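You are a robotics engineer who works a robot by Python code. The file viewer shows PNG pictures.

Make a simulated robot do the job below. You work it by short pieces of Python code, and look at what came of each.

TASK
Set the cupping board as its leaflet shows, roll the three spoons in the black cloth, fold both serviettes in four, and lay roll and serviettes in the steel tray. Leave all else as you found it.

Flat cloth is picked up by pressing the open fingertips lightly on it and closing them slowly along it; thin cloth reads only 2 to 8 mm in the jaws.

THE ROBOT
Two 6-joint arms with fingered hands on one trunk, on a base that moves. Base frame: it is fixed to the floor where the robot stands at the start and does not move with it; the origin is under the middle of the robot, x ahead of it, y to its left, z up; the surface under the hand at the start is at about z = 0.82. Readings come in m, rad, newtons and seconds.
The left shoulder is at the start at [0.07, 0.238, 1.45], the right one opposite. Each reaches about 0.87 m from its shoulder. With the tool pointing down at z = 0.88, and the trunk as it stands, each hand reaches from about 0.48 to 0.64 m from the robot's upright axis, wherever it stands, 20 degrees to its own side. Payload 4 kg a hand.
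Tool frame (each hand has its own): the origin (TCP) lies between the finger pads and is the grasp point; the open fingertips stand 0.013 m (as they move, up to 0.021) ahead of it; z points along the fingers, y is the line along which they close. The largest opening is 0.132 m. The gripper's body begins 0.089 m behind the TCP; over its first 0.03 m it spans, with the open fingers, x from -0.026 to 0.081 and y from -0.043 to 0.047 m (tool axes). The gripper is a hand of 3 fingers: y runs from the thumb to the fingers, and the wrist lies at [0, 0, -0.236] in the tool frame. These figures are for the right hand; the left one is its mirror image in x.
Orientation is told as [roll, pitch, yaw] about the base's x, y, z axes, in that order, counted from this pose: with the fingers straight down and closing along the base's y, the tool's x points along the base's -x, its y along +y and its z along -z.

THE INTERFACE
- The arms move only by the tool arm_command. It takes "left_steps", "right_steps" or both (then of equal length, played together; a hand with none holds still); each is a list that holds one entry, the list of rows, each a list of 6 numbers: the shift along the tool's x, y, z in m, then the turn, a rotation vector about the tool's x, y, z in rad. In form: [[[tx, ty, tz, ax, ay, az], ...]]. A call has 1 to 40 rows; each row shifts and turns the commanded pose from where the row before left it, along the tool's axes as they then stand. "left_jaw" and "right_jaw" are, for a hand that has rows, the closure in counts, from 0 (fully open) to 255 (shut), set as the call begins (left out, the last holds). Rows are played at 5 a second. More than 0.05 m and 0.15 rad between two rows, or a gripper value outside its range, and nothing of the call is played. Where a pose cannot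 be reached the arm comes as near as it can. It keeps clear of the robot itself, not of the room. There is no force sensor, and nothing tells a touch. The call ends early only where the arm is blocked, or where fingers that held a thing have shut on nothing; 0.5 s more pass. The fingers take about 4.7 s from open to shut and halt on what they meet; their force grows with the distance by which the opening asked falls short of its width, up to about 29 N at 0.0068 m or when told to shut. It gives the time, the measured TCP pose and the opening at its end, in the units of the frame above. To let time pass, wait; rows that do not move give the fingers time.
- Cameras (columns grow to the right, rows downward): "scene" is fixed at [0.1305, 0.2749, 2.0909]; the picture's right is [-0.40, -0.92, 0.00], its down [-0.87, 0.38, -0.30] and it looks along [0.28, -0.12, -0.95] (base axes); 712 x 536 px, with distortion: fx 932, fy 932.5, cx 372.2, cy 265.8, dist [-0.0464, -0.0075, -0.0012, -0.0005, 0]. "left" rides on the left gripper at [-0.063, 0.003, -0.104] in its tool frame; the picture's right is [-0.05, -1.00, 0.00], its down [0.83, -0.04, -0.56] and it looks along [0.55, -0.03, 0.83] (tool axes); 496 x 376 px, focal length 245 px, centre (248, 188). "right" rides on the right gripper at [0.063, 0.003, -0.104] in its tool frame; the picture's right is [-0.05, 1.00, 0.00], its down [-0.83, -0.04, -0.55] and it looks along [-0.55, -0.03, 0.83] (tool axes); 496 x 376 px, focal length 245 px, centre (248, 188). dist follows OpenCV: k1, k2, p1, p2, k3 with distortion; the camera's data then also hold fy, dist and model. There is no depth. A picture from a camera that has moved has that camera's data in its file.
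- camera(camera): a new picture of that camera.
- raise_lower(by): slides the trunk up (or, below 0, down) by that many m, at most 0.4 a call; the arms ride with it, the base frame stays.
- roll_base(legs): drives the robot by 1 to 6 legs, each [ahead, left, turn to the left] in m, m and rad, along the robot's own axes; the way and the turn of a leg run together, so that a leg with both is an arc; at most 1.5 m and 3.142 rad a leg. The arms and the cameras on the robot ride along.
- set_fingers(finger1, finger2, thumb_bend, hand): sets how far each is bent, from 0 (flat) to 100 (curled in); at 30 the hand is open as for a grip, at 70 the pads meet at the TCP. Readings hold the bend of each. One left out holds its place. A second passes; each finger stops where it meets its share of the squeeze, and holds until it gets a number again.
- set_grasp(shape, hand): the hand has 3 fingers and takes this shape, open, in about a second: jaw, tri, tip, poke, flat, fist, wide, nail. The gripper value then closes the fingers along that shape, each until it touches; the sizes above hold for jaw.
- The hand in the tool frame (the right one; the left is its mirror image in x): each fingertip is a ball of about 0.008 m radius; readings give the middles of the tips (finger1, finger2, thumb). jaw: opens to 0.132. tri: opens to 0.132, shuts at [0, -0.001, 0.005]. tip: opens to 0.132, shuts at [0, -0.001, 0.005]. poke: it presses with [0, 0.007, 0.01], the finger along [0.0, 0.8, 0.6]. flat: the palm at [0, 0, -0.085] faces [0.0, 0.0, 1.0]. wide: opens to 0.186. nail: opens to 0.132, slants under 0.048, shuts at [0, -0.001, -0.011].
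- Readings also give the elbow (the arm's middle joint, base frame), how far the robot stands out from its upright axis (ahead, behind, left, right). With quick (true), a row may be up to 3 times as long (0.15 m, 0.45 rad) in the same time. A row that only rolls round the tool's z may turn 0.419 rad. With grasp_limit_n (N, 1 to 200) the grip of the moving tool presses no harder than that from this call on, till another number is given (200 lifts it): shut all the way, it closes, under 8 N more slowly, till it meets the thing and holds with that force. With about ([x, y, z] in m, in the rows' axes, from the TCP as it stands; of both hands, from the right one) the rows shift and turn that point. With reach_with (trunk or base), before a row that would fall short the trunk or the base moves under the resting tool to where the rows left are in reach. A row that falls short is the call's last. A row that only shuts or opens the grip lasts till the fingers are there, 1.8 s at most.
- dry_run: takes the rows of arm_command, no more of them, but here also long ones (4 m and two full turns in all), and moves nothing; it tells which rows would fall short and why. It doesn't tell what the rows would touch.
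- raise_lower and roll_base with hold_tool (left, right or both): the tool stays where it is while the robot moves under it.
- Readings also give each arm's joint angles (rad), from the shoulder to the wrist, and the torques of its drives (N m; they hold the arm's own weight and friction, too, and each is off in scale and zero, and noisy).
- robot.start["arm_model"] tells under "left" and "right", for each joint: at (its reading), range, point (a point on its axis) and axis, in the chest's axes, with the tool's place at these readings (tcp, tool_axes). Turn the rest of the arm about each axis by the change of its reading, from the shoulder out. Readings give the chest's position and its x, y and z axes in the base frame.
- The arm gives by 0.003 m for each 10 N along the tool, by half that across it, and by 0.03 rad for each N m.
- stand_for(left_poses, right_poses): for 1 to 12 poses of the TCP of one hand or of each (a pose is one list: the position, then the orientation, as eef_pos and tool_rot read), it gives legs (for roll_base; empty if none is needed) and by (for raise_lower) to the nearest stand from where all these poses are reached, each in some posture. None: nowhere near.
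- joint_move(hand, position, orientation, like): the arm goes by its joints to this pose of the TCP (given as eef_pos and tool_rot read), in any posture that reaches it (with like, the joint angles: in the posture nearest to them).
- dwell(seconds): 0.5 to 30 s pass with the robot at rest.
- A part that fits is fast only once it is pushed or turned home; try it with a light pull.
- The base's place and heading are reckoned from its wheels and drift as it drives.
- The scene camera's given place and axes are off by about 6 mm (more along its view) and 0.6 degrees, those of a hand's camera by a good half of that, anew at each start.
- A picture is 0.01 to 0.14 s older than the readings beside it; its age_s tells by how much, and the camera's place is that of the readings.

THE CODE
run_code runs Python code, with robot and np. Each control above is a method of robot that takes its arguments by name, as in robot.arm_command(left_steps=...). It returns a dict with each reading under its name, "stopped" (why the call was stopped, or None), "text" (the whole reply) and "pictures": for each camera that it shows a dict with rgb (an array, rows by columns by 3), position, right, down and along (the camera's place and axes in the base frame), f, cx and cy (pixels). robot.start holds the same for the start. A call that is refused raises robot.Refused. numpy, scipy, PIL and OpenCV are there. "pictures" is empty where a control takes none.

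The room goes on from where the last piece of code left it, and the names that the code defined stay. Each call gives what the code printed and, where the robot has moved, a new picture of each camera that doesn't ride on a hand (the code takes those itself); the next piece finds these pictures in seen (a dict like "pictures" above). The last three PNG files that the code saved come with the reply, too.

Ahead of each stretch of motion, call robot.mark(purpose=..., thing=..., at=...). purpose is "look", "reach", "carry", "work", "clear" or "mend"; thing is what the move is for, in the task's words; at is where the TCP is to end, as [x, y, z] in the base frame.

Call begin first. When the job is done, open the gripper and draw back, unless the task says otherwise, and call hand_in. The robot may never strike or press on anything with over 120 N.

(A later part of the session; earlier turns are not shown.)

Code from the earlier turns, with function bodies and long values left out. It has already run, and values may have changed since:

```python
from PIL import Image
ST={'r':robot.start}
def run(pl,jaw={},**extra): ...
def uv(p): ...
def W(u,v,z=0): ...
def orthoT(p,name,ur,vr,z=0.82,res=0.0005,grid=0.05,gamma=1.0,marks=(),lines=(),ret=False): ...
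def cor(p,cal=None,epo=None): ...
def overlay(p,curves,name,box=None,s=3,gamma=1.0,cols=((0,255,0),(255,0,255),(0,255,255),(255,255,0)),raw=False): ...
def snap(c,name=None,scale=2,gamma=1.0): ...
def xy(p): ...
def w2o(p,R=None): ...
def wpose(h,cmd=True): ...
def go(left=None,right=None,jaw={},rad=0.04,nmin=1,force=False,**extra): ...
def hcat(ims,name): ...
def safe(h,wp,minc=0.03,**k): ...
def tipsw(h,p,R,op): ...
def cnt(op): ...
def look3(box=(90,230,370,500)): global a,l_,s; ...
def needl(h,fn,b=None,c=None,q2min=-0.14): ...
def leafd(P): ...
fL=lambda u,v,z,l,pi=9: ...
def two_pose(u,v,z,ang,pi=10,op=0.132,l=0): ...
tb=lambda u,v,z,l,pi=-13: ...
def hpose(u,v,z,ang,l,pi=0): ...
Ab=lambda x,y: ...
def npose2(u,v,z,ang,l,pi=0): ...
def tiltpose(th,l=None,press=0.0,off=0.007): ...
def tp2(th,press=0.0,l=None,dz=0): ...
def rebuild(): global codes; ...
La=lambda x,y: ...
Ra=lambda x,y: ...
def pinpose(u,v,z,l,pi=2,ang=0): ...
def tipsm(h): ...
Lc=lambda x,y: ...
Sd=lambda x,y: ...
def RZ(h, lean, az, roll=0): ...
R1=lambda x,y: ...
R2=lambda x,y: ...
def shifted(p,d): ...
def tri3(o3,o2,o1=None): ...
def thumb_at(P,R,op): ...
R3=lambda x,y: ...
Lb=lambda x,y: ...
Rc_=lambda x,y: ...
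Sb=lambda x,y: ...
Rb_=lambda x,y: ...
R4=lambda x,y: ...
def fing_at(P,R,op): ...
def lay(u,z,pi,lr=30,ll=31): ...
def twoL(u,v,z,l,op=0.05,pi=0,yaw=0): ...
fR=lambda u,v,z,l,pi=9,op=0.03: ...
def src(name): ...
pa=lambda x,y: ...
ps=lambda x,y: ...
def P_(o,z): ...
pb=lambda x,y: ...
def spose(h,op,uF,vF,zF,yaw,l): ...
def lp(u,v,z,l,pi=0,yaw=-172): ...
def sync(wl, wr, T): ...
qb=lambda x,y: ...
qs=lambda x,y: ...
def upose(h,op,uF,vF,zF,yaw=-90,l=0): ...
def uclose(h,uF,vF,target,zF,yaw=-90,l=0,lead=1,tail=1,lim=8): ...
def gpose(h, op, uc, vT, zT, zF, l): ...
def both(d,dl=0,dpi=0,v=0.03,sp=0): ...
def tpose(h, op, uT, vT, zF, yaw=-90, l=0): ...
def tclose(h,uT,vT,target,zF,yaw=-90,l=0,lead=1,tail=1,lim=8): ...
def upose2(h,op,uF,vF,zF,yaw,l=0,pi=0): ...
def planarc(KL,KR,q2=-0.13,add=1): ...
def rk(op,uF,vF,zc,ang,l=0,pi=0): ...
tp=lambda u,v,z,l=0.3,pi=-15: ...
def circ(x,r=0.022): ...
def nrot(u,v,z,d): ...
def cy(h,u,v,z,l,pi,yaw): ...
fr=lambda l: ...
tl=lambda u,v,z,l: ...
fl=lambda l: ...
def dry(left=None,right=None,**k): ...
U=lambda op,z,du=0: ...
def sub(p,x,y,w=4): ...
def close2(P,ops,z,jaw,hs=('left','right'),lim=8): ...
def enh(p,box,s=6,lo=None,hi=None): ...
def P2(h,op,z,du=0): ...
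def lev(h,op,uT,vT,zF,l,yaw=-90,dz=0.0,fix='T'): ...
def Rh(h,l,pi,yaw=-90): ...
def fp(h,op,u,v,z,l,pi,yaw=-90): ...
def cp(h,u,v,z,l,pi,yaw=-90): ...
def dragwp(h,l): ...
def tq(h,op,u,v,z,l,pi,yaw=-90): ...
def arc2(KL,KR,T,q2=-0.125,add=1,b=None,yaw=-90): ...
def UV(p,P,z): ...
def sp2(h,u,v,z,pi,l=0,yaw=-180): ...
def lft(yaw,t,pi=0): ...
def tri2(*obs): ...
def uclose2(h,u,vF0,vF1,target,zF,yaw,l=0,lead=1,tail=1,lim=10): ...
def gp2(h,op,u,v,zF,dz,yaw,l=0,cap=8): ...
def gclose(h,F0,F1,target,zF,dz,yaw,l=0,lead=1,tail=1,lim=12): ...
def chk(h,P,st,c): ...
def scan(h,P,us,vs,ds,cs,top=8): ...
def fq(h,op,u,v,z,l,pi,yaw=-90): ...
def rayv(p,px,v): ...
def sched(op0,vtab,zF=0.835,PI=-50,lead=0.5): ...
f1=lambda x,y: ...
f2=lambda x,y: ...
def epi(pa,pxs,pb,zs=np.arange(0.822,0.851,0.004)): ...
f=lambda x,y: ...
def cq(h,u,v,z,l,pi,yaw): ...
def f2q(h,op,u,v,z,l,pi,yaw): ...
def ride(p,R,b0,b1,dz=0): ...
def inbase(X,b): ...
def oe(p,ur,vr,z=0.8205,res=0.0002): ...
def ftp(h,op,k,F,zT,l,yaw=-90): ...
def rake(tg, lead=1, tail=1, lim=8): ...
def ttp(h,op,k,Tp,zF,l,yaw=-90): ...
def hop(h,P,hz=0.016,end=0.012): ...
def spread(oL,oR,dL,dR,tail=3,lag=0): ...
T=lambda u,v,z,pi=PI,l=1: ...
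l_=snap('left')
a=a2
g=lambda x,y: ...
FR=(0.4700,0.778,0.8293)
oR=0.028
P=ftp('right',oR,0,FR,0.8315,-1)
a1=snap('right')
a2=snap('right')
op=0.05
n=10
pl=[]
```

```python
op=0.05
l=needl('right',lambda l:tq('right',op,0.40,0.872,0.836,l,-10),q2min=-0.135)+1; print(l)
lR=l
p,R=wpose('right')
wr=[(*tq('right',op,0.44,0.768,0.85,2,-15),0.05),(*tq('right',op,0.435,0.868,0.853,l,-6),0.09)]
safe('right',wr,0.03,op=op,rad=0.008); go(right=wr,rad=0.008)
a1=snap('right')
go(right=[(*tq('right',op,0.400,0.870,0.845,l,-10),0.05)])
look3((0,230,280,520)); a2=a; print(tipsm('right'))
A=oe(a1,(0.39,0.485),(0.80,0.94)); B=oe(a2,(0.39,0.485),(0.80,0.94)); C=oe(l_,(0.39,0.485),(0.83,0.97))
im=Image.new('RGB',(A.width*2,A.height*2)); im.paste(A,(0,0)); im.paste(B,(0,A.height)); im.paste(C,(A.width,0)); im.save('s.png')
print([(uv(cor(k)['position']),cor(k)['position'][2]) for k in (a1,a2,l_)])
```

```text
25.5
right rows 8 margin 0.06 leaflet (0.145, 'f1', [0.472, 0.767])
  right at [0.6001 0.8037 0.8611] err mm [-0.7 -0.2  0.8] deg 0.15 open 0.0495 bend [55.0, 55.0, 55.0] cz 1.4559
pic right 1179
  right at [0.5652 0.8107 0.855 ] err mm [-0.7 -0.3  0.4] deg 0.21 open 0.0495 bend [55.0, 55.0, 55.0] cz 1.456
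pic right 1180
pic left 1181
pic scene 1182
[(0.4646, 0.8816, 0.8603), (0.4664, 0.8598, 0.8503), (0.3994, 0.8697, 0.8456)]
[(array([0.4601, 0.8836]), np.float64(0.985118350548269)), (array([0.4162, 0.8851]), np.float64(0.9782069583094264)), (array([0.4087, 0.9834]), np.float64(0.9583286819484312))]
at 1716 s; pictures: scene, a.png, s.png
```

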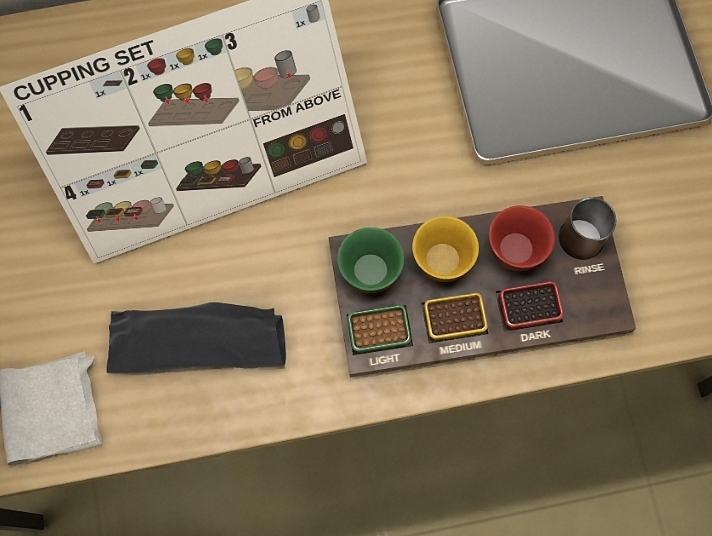

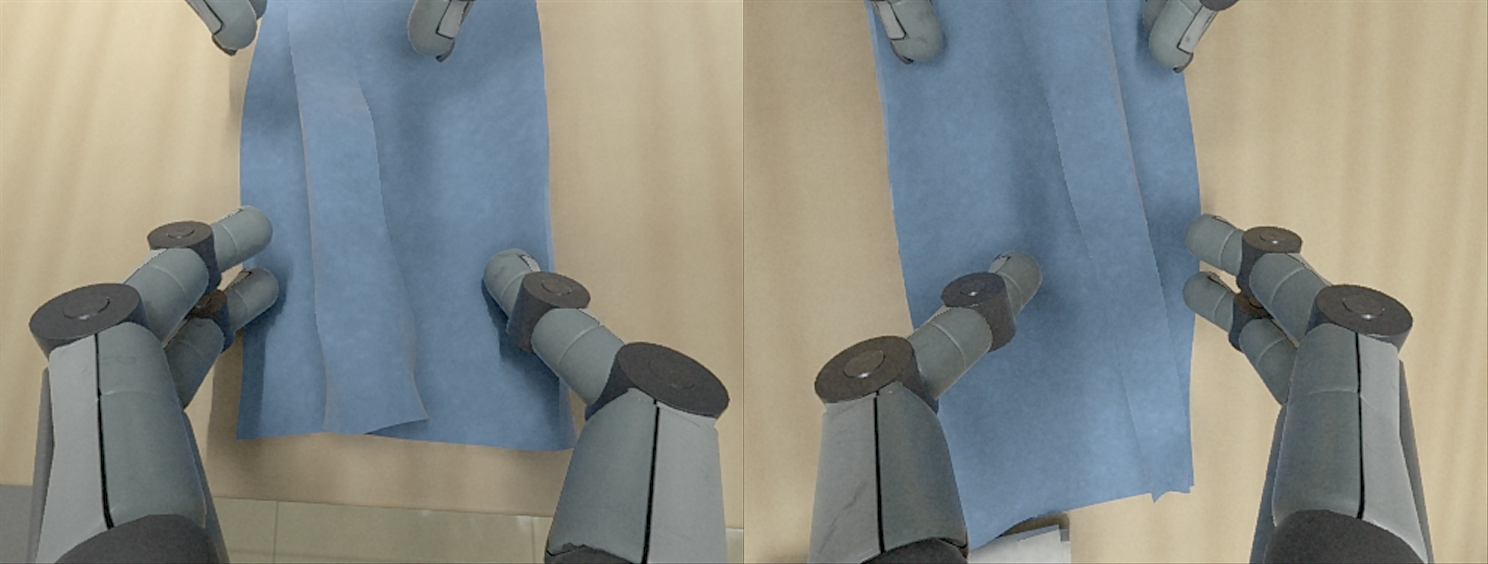

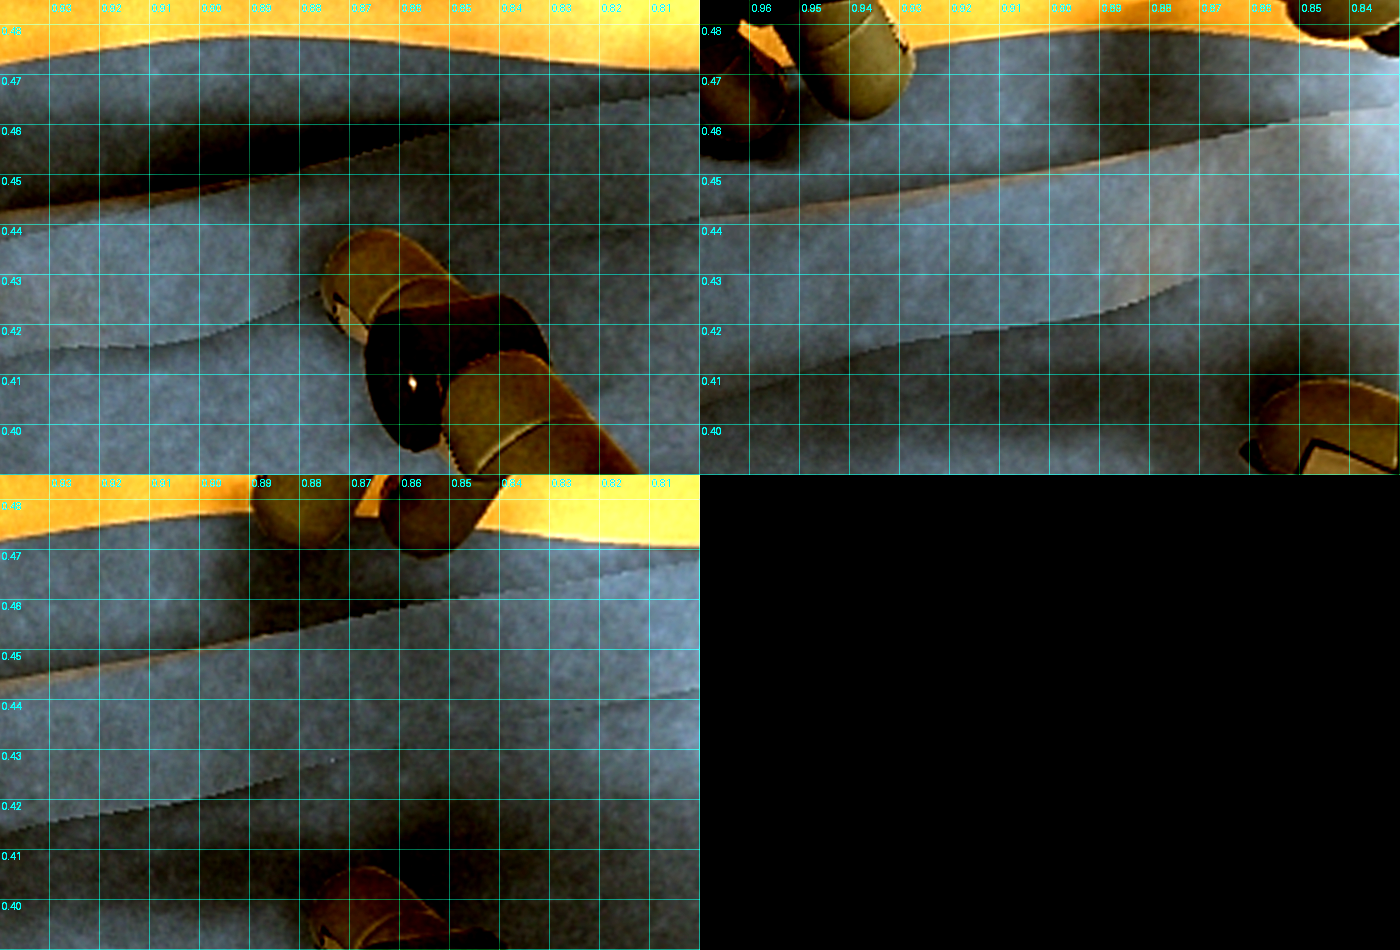

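```python
op=0.05; PI=-12
lR=needl('right',lambda l:tq('right',op,0.405,0.897,0.832,l,PI),q2min=-0.14)+0.5; print(lR)
T=lambda u,v,z,pi=PI: tq('right',op,u,v,z,lR,pi)
print([(uv(t).round(4).tolist(),round(float(t[2]),4)) for t in tipsw('right',*T(0.41,0.897,0.832),op)])
wr=[(*T(0.405,0.896,0.842),0.04),(*T(0.408,0.897,0.8318),0.015),(*T(0.4145,0.897,0.8318),0.01)]
safe('right',wr,0.03,op=op,rad=0.002); go(right=wr,rad=0.002)
a1=snap('right'); l1=snap('left'); print(tipsm('right'))
go(right=[(*T(0.4175,0.897,0.836,-16),0.01),(*T(0.4215,0.897,0.841,-21),0.01)],rad=0.002)
a2=snap('right'); l2=snap('left'); print(tipsm('right'))
hcat([overlay(k,[],None,box=(150,90,310,250),s=4.7,gamma=0.7) for k in (a1,a2)],'s.png')
hcat([overlay(k,[],None,box=(170,0,330,130),s=4.7,gamma=0.7) for k in (l1,l2)],'a.png')
```

```text
30.5
[([0.4744, 0.9077], 0.8512), ([0.4769, 0.8871], 0.8393), ([0.41, 0.897], 0.832)]
right rows 10 margin 0.04 leaflet (0.224, 'wrist', [0.447, 0.895])
  right at [0.5826 0.8357 0.8428] err mm [-1.1  0.3  0.4] deg 0.15 open 0.0491 bend [55.0, 55.0, 55.0] cz 1.4559
pic right 1183
pic left 1184
[(0.4777, 0.9088, 0.8506), (0.4804, 0.888, 0.8388), (0.4133, 0.8969, 0.8327)]
  right at [0.5881 0.8346 0.8572] err mm [-0.5 -0.1  0.6] deg 0.10 open 0.0488 bend [55.0, 55.0, 55.0] cz 1.4559
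pic right 1185
pic left 1186
[(0.4817, 0.9085, 0.8699), (0.4862, 0.8877, 0.8587), (0.4209, 0.8966, 0.8421)]
at 1721 s; pictures: scene, s.png, a.png
```

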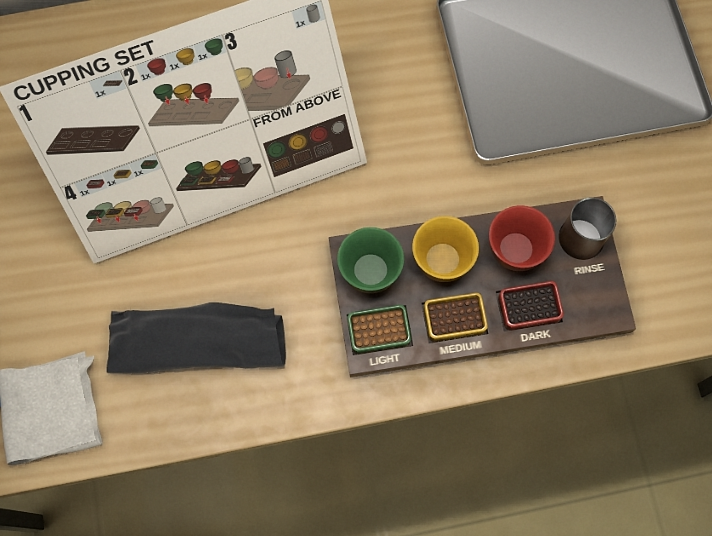

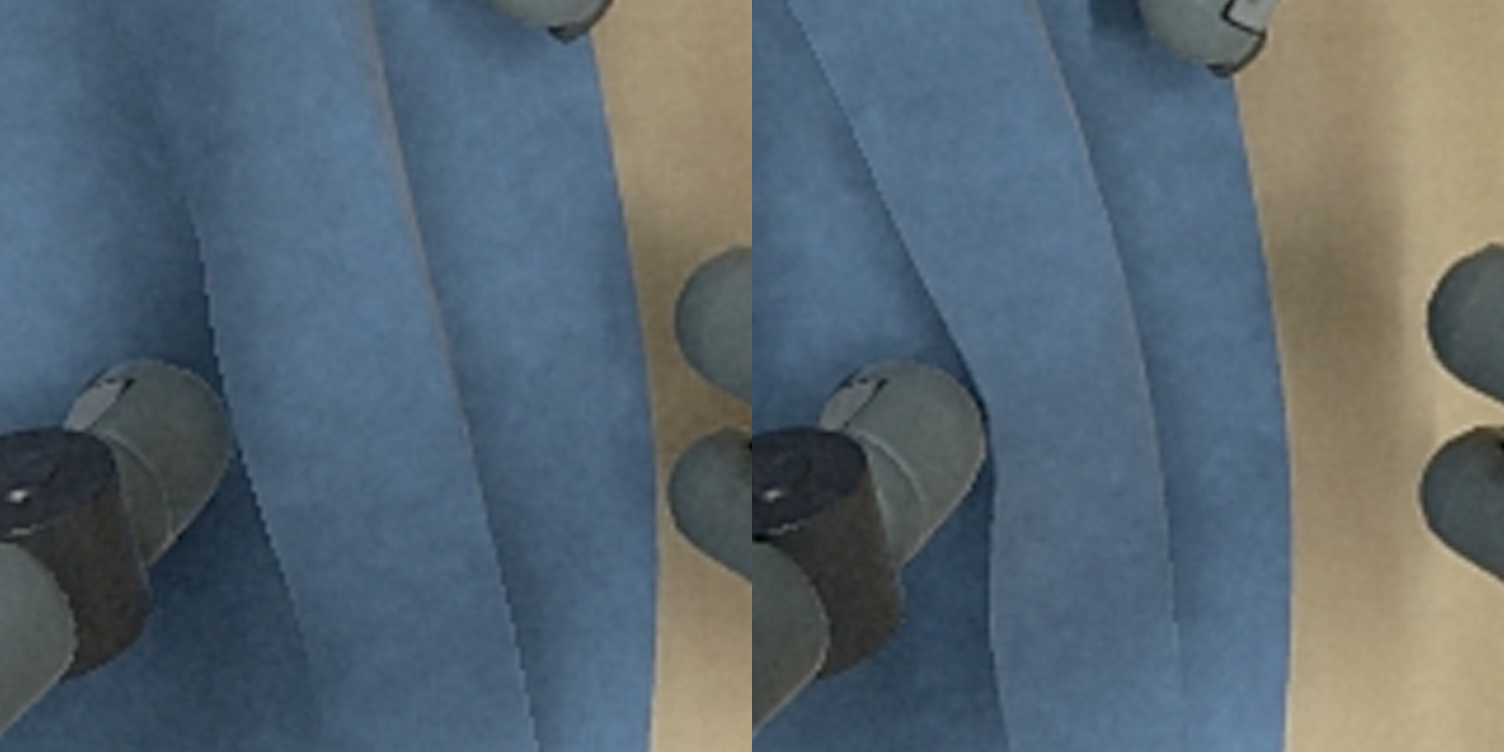

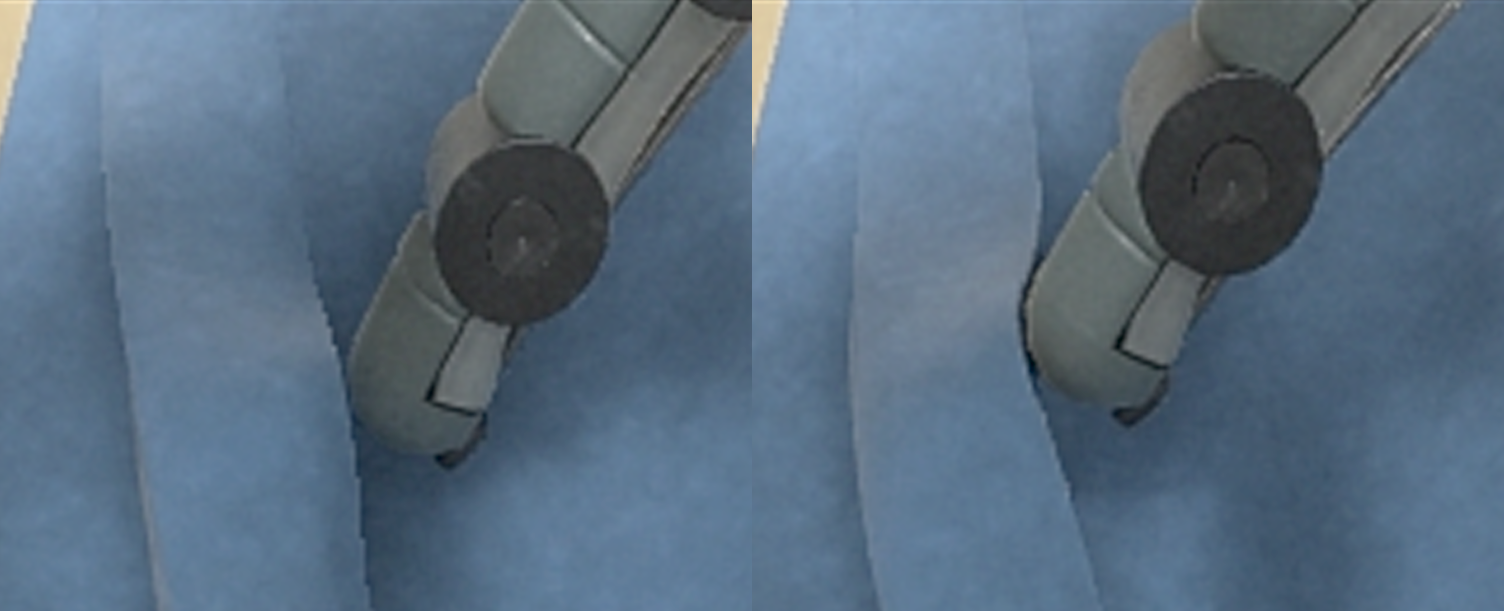

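```python
go(right=[(*T(0.4265,0.897,0.8445,-23),0.01),(*T(0.432,0.897,0.8455,-24),0.01)],rad=0.002)
a1=snap('right'); l1=snap('left'); print(tipsm('right'))
go(right=[(*T(0.438,0.897,0.843,-24),0.01),(*T(0.443,0.897,0.839,-24),0.01)],rad=0.002)
a2=snap('right'); l2=snap('left'); print(tipsm('right'))
hcat([overlay(k,[],None,box=(130,70,330,270),s=3.8,gamma=0.7) for k in (a1,a2)],'s.png')
hcat([overlay(k,[],None,box=(140,0,300,130),s=4.7,gamma=0.7) for k in (l1,l2)],'a.png')
```

```text
right at [0.5972 0.8339 0.8635] err mm [-0.9  0.6  0.9] deg 0.10 open 0.0488 bend [55.0, 55.0, 55.0] cz 1.4559
pic right 1187
pic left 1188
[(0.4902, 0.9092, 0.8777), (0.4951, 0.8883, 0.8667), (0.4307, 0.8971, 0.8469)]
  right at [0.6084 0.8316 0.8569] err mm [-0.6 -0.1  0.8] deg 0.10 open 0.0488 bend [55.0, 55.0, 55.0] cz 1.4559
pic right 1189
pic left 1190
[(0.5016, 0.9085, 0.8711), (0.5066, 0.8876, 0.8601), (0.4422, 0.8965, 0.8403)]
at 1724 s; pictures: scene, s.png, a.png
```

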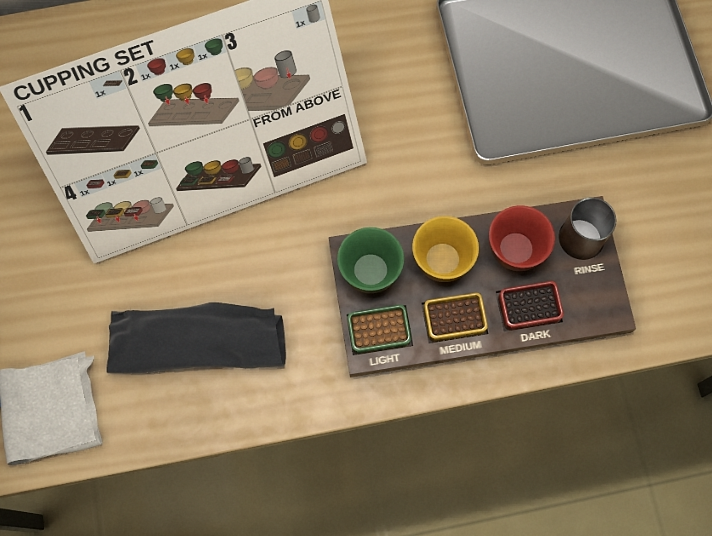

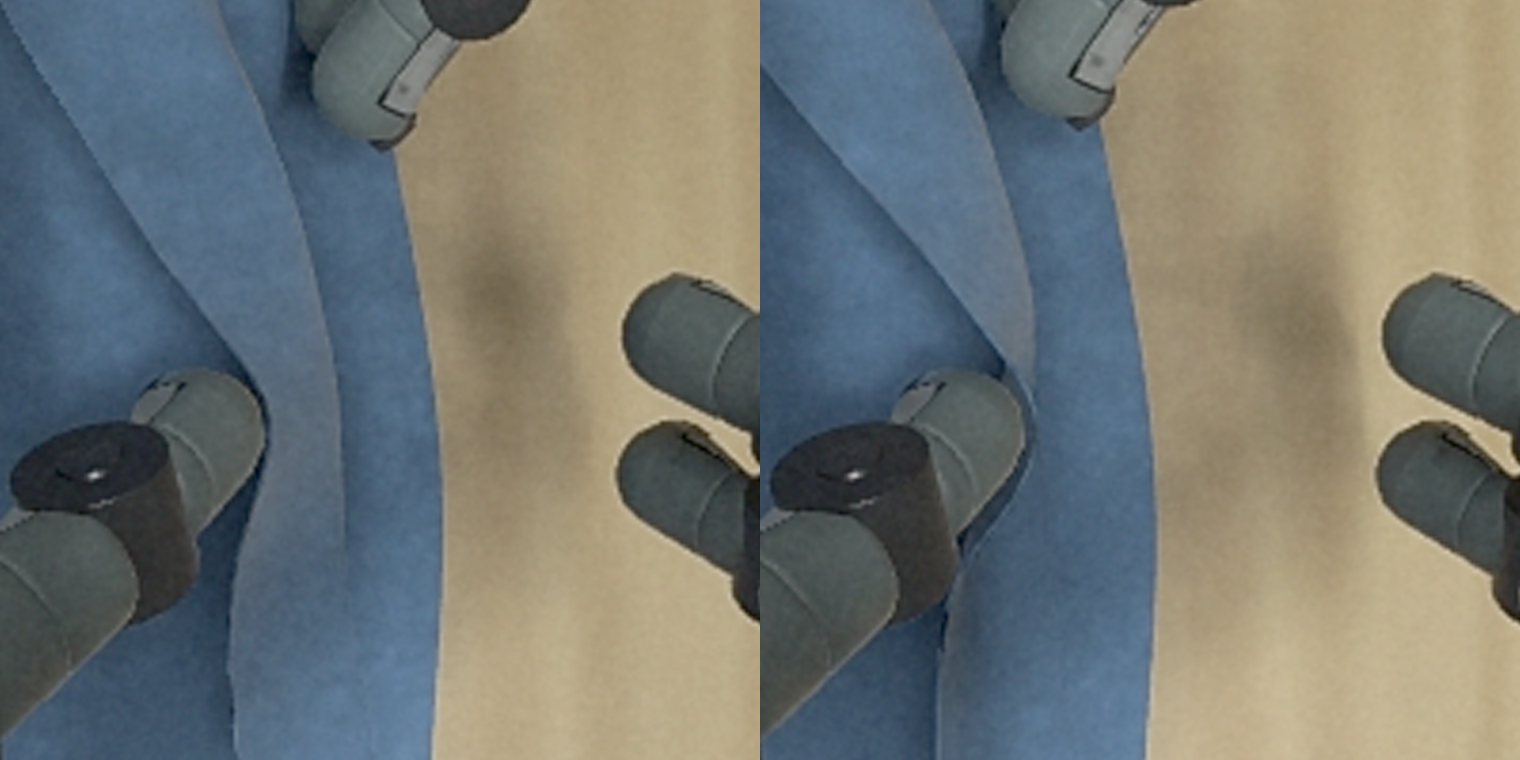

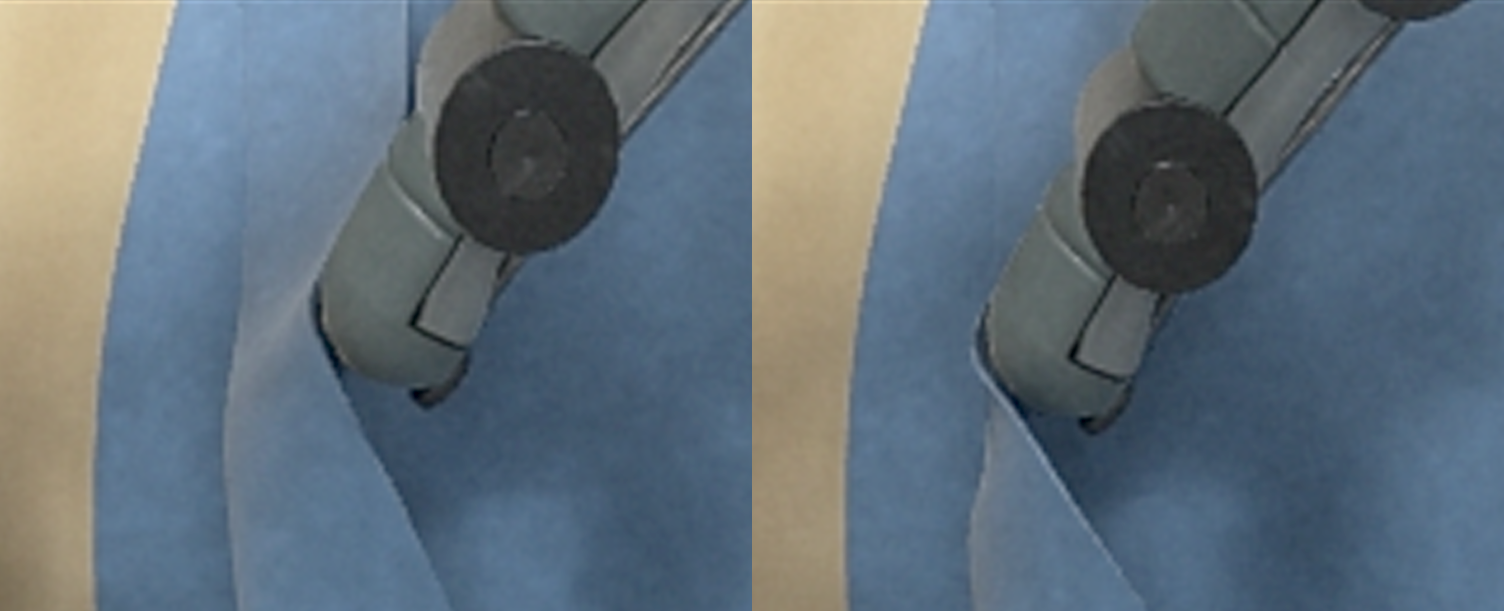

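```python
go(right=[(*T(0.452,0.896,0.838,-20),0.015),(*T(0.466,0.893,0.8345,-14),0.015)],rad=0.004)
look3((0,230,280,520)); print(tipsm('right'))
hcat([orthoT(cor(l_),None,(0.33,0.51),(0.84,1.04),z=0.823,res=0.0003,grid=0.01,gamma=0.8),orthoT(cor(a),None,(0.33,0.51),(0.73,0.93),z=0.823,res=0.0003,grid=0.01,gamma=0.7)],'s.png')
```

```text
right at [0.6335 0.8245 0.847 ] err mm [-0.2  0.4  0.8] deg 0.20 open 0.0495 bend [55.0, 55.0, 55.0] cz 1.4559
pic right 1191
pic left 1192
pic scene 1193
[(0.5294, 0.905, 0.8559), (0.5324, 0.8842, 0.8442), (0.4656, 0.8931, 0.8357)]
at 1727 s; pictures: scene, a.png, s.png
```

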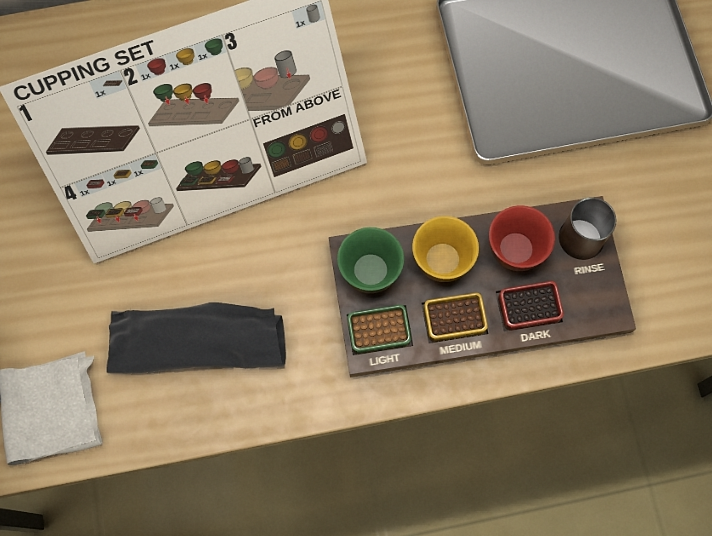

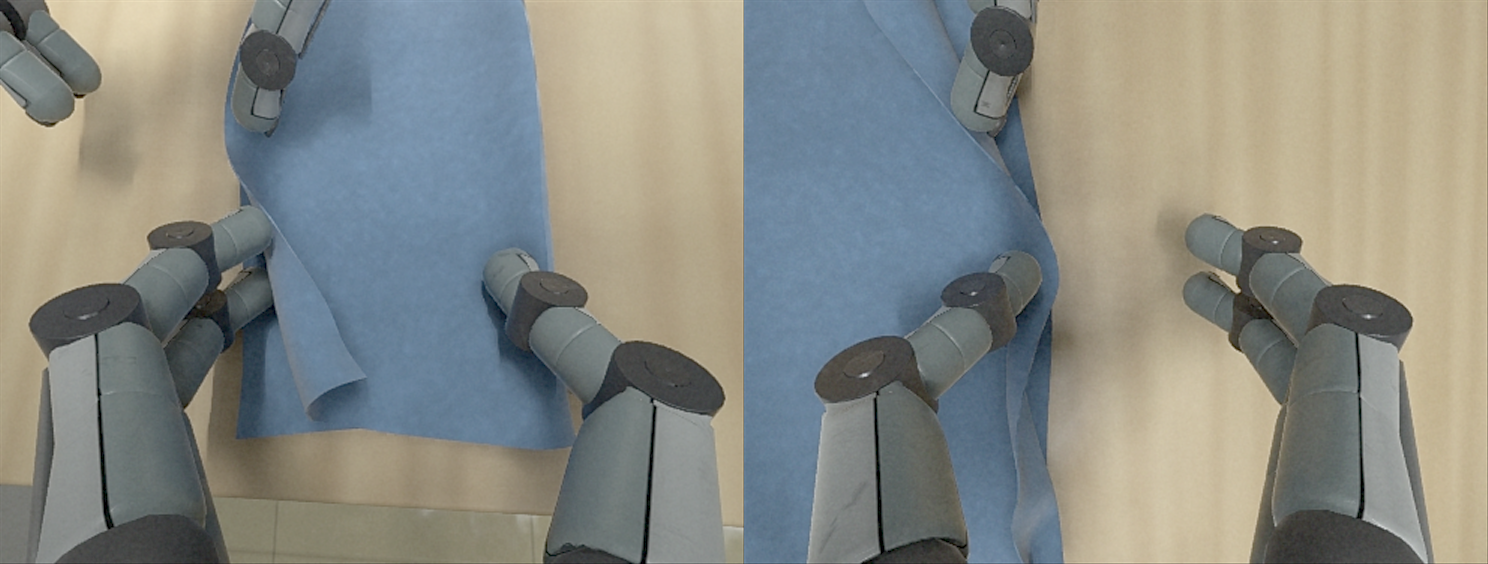

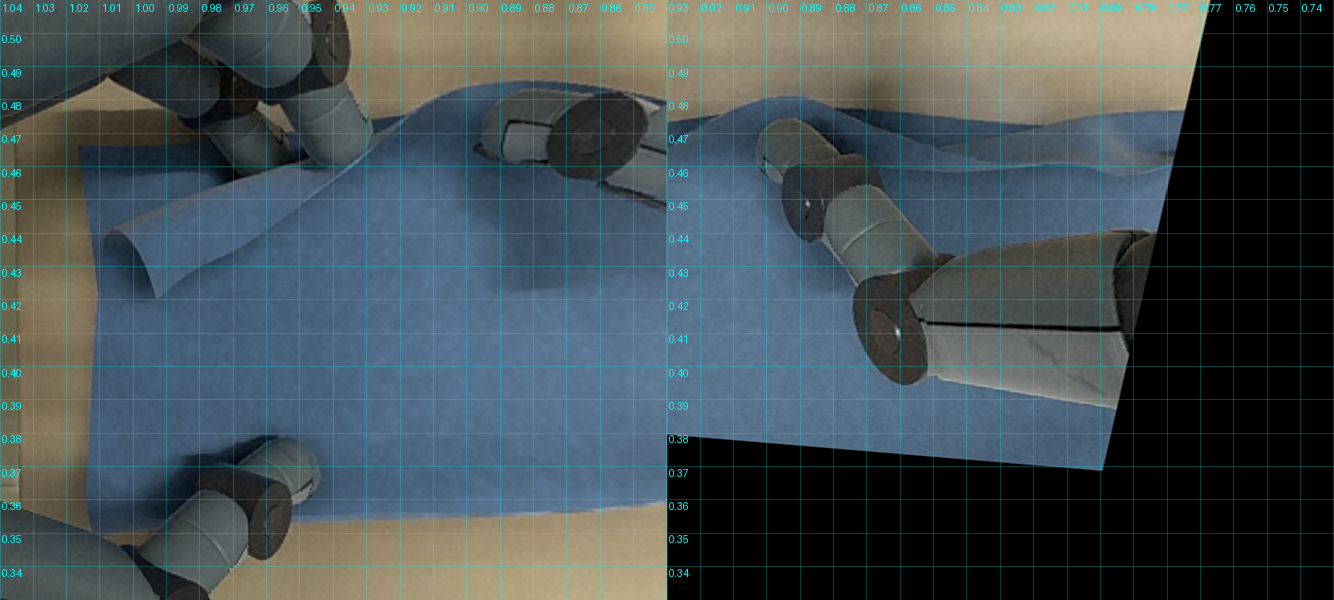

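```python
oL=ST['r']['left_opening']
KL=[(0.378,0.959,0.837,-14),(0.41,0.966,0.8355,-17),(0.438,0.974,0.8350,-16),(0.454,0.984,0.8340,-14),(0.458,1.000,0.8335,-14)]
wl=[]
for u,v,z,pi in KL:
    l=needl('left',lambda l:tq('left',oL,u,v,z,l,pi),q2min=-0.135)+1; wl.append((*tq('left',oL,u,v,z,l,pi),0.03)); print(l,end=' ')
wr=[(*T(0.467,0.893,0.8305,-14),0.01)]
go(right=wr)
safe('left',wl,0.03,op=oL,rad=0.005); go(left=wl,rad=0.005)
look3((0,230,280,520)); print(tipsm('left'),tipsm('right'))
hcat([orthoT(cor(l_),None,(0.33,0.51),(0.84,1.04),z=0.823,res=0.0003,grid=0.01,gamma=0.8),orthoT(cor(a),None,(0.33,0.51),(0.73,0.93),z=0.823,res=0.0003,grid=0.01,gamma=0.7)],'s.png')
```

```text
43.0 40.0 36.5 33.0 29.0   right at [0.6342 0.8247 0.8437] err mm [-0.5  0.7  1.5] deg 0.20 open 0.0499 bend [55.0, 55.0, 54.0] cz 1.456
left rows 19 margin 0.05 leaflet (0.341, 'f1', [0.417, 0.96])
  left at [0.6518 0.9333 0.8477] err mm [-0.3 -0.5 -0.2] deg 0.13 open 0.0719 bend [48.0, 48.0, 48.0] cz 1.4559
pic right 1194
pic left 1195
pic scene 1196
[(0.5427, 0.9886, 0.8593), (0.5453, 1.0104, 0.8482), (0.458, 1.0004, 0.834)] [(0.5305, 0.9051, 0.8523), (0.5335, 0.8843, 0.8405), (0.4664, 0.8936, 0.8316)]
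at 1732 s; pictures: scene, a.png, s.png
```

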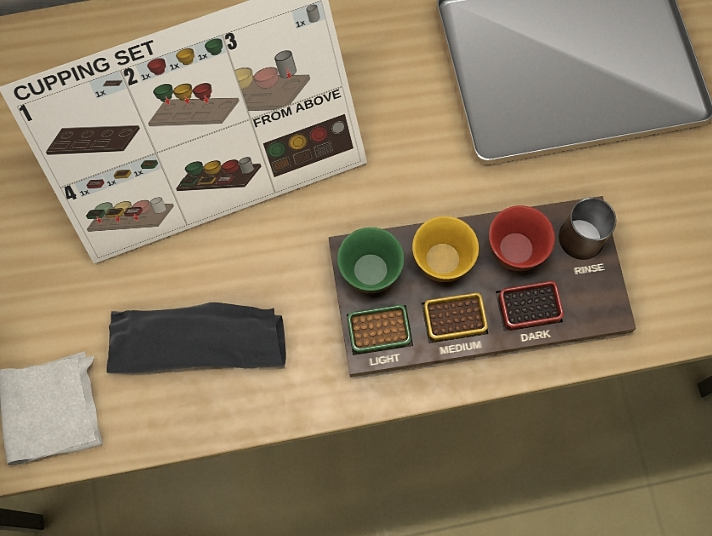

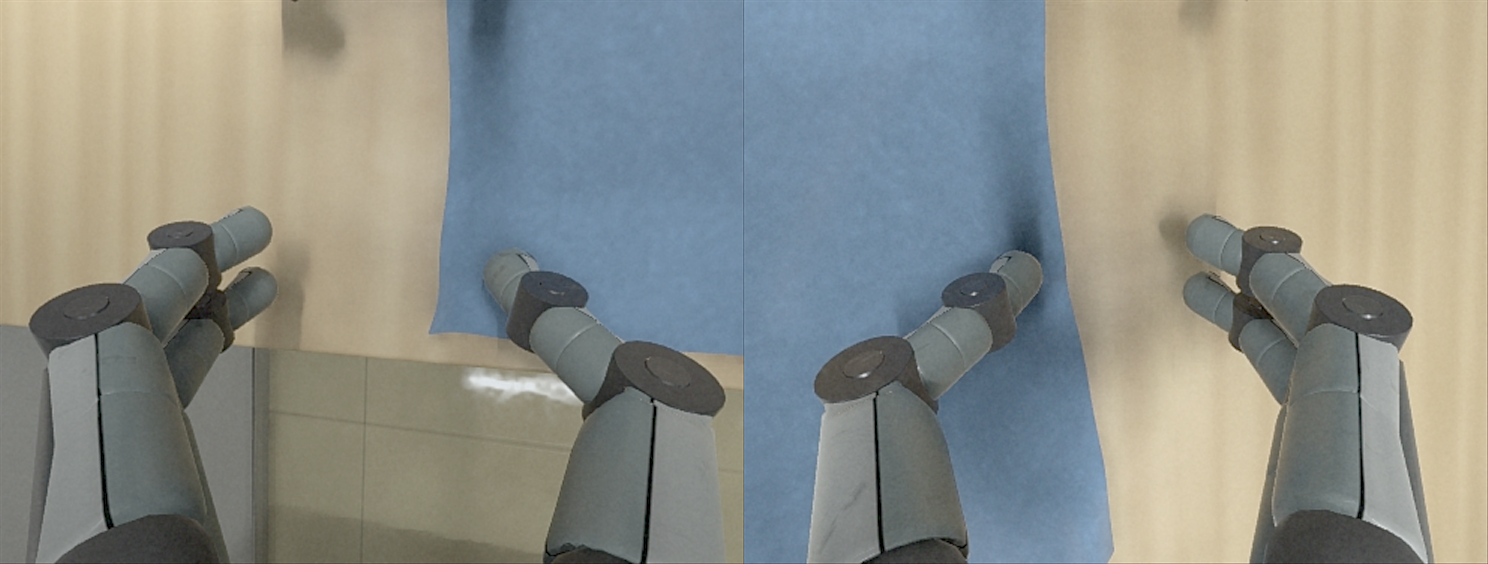

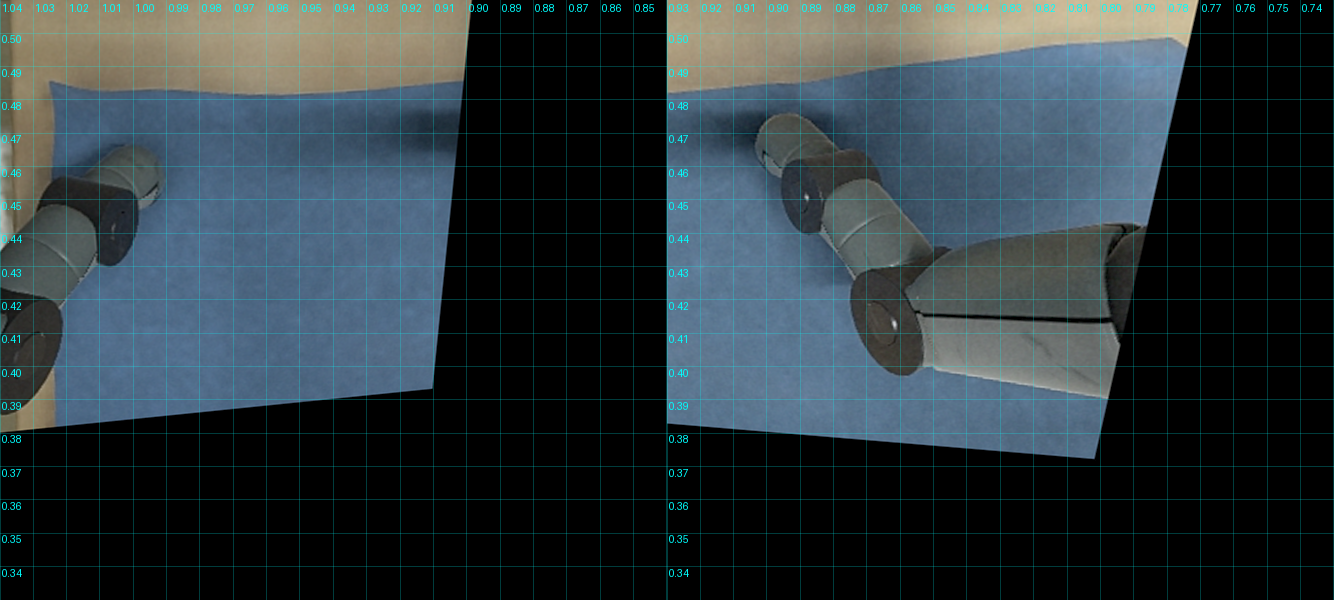

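```python
robot.mark(purpose='clear',thing='blue serviette',at=[float(x) for x in w2o(W(0.44,0.885,0.89))])
p,R=wpose('left'); q,S=wpose('right')
wl=[(p+np.array([0,0,0.018]),R,0.05),(*cp('left',0.42,1.005,0.895,33,-5),0.08)]
wr=[(q+np.array([0,0,0.018]),S,0.05),(*cp('right',0.43,0.785,0.895,8,-3),0.12)]
safe('left',wl,0.03,op=0.07,rad=0.01); safe('right',wr,0.03,op=0.05,rad=0.01)
go(left=wl,right=wr,rad=0.01,jaw={'right':cnt(0.075)})
look3((0,230,280,520))
hcat([orthoT(cor(l_),None,(0.32,0.52),(0.84,1.05),z=0.823,res=0.0003,grid=0.01,gamma=0.8),orthoT(cor(a),None,(0.32,0.52),(0.72,0.93),z=0.823,res=0.0003,grid=0.01,gamma=0.7)],'s.png')
```

```text
left rows 8 margin 0.04 leaflet (0.369, 'f1', [0.498, 1.002])
right rows 8 margin 0.06 leaflet (0.171, 'f1', [0.43, 0.784])
  left at [0.5717 0.9505 0.8977] err mm [-1.1  0.1 -0.6] deg 0.41 open 0.0719 bend [48.0, 48.0, 48.0] cz 1.4559
  right at [0.55   0.7288 0.8993] err mm [-0.9  0.2  0.3] deg 0.17 open 0.0757 bend [47.0, 48.0, 47.0] cz 1.4559
pic right 1197
pic left 1198
pic scene 1199
at 1734 s; pictures: scene, a.png, s.png
```

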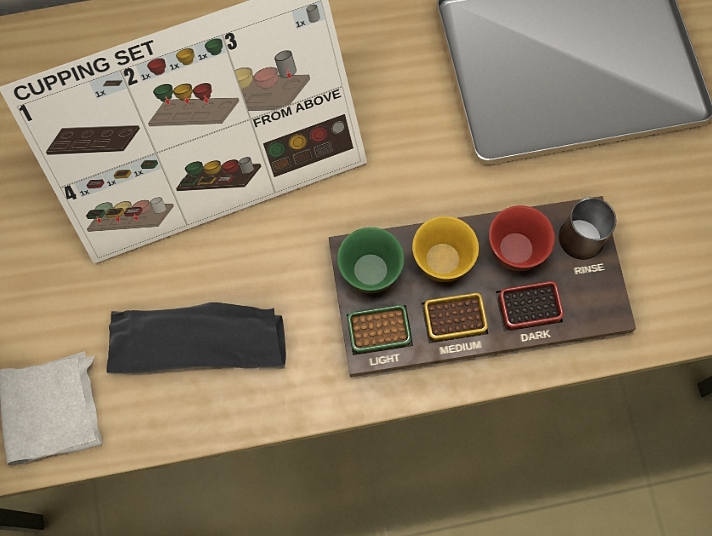

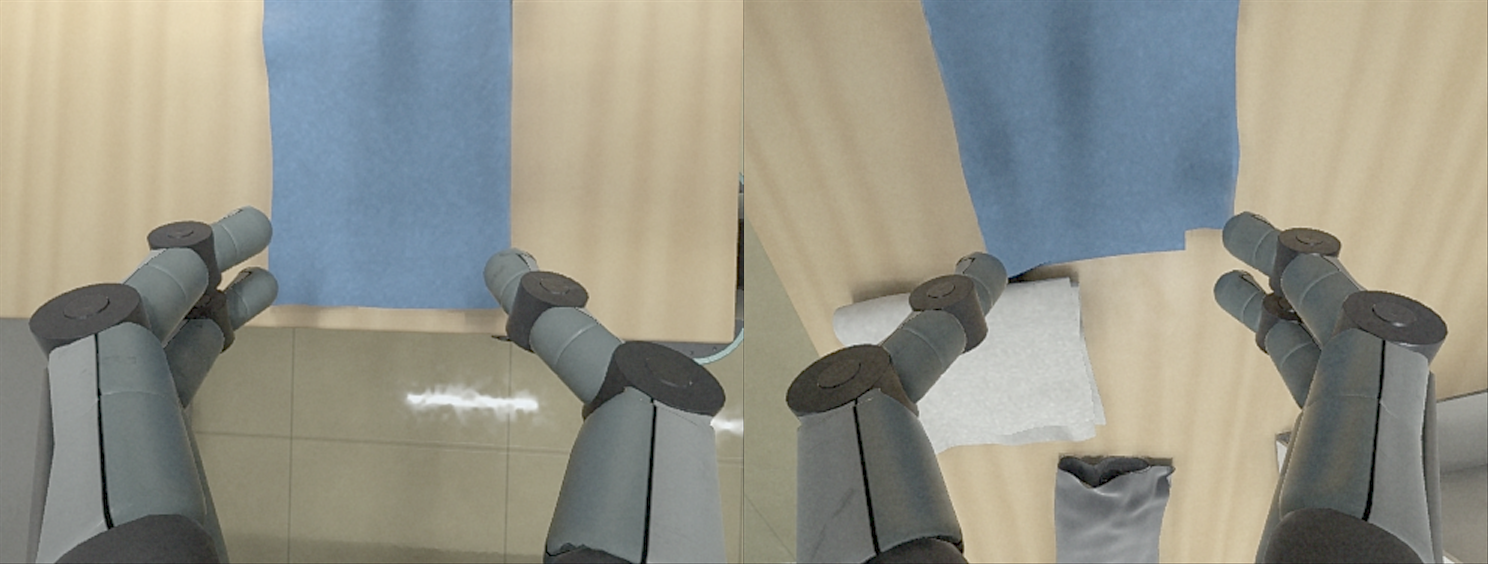

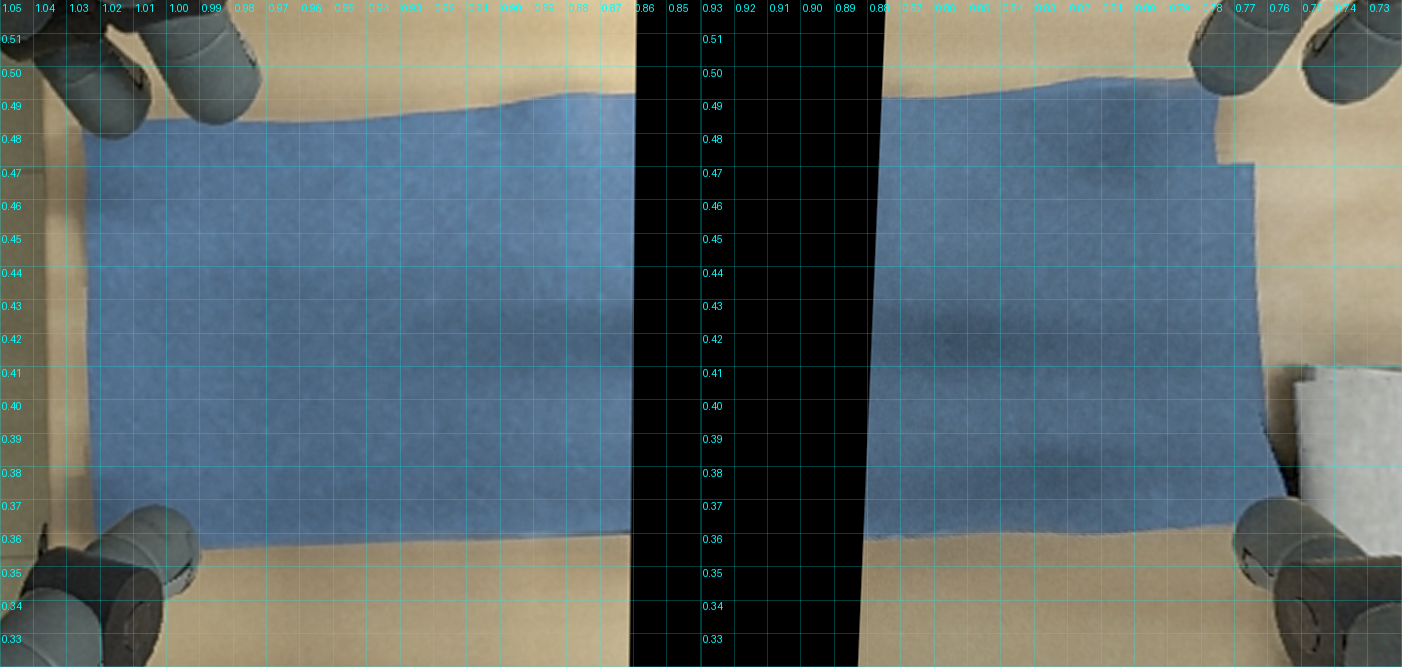

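```python
robot.mark(purpose='mend',thing='blue serviette (bring the edges together)',at=[float(x) for x in w2o(W(0.44,0.89,0.84))])
oL=0.05; oR=0.05
FL=[(0.4795,0.985,0.845),(0.4795,0.985,0.8292),(0.4700,0.981,0.8292)]
FR=[(0.4915,0.800,0.845),(0.4915,0.800,0.8292),(0.4740,0.793,0.8292)]
lL=max(needl('left',lambda l:ftp('left',oL,1,F,F[2]+0.016,l),q2min=-0.135) for F in FL)+1
lR=max(10,max(needl('right',lambda l:ftp('right',oR,1,F,F[2]+0.014,l),q2min=-0.135) for F in FR)+1); print(lL,lR)
wl=[(*ftp('left',oL,1,F,F[2]+0.016,lL),s_) for F,s_ in zip(FL,(0.06,0.02,0.008))]
wr=[(*ftp('right',oR,1,F,F[2]+0.014,lR),s_) for F,s_ in zip(FR,(0.06,0.02,0.014))]
safe('left',wl,0.03,op=oL,rad=0.002); safe('right',wr,0.03,op=oR,rad=0.002)
go(left=wl[:2],right=wr[:2],rad=0.003,jaw={'left':cnt(oL),'right':cnt(oR)})
l1=snap('left'); a1=snap('right')
go(left=wl[2:],right=wr[2:])
look3((0,230,280,520)); print(tipsm('left'),tipsm('right'))
hcat([orthoT(cor(l_),None,(0.32,0.52),(0.84,1.05),z=0.823,res=0.0003,grid=0.01,gamma=0.8),orthoT(cor(a),None,(0.32,0.52),(0.72,0.93),z=0.823,res=0.0003,grid=0.01,gamma=0.7)],'s.png')
hcat([overlay(k,[],None,s=1.5,gamma=0.7) for k in (l1,a1)],'b.png')
```

```text
35.5 10
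left rows 15 margin 0.05 leaflet (0.352, 'f1', [0.439, 0.974])
right rows 16 margin 0.07 leaflet (0.163, 'wrist', [0.46, 0.811])
  left at [0.5971 0.9171 0.8451] err mm [ 0.3 -0.5  0.8] deg 0.37 open 0.0497 bend [55.0, 56.0, 55.0] cz 1.456
  right at [0.5847 0.751  0.8421] err mm [0.  0.5 0.5] deg 0.29 open 0.0513 bend [55.0, 55.0, 54.0] cz 1.456
pic left 1200
pic right 1201
  left at [0.5901 0.9151 0.8455] err mm [3.3 0.1 1.2] deg 0.71 open 0.0513 bend [55.0, 54.0, 55.0] cz 1.4559
  right at [0.566  0.7461 0.842 ] err mm [-0.4  0.1  0.4] deg 0.24 open 0.0513 bend [55.0, 55.0, 54.0] cz 1.4559
pic right 1202
pic left 1203
pic scene 1204
[(0.4737, 0.9622, 0.8452), (0.4756, 0.9818, 0.8307), (0.4083, 0.9722, 0.8456)] [(0.4736, 0.8173, 0.8334), (0.4745, 0.7932, 0.8296), (0.4086, 0.8041, 0.8436)]
at 1738 s; pictures: scene, a.png, s.png, b.png
```

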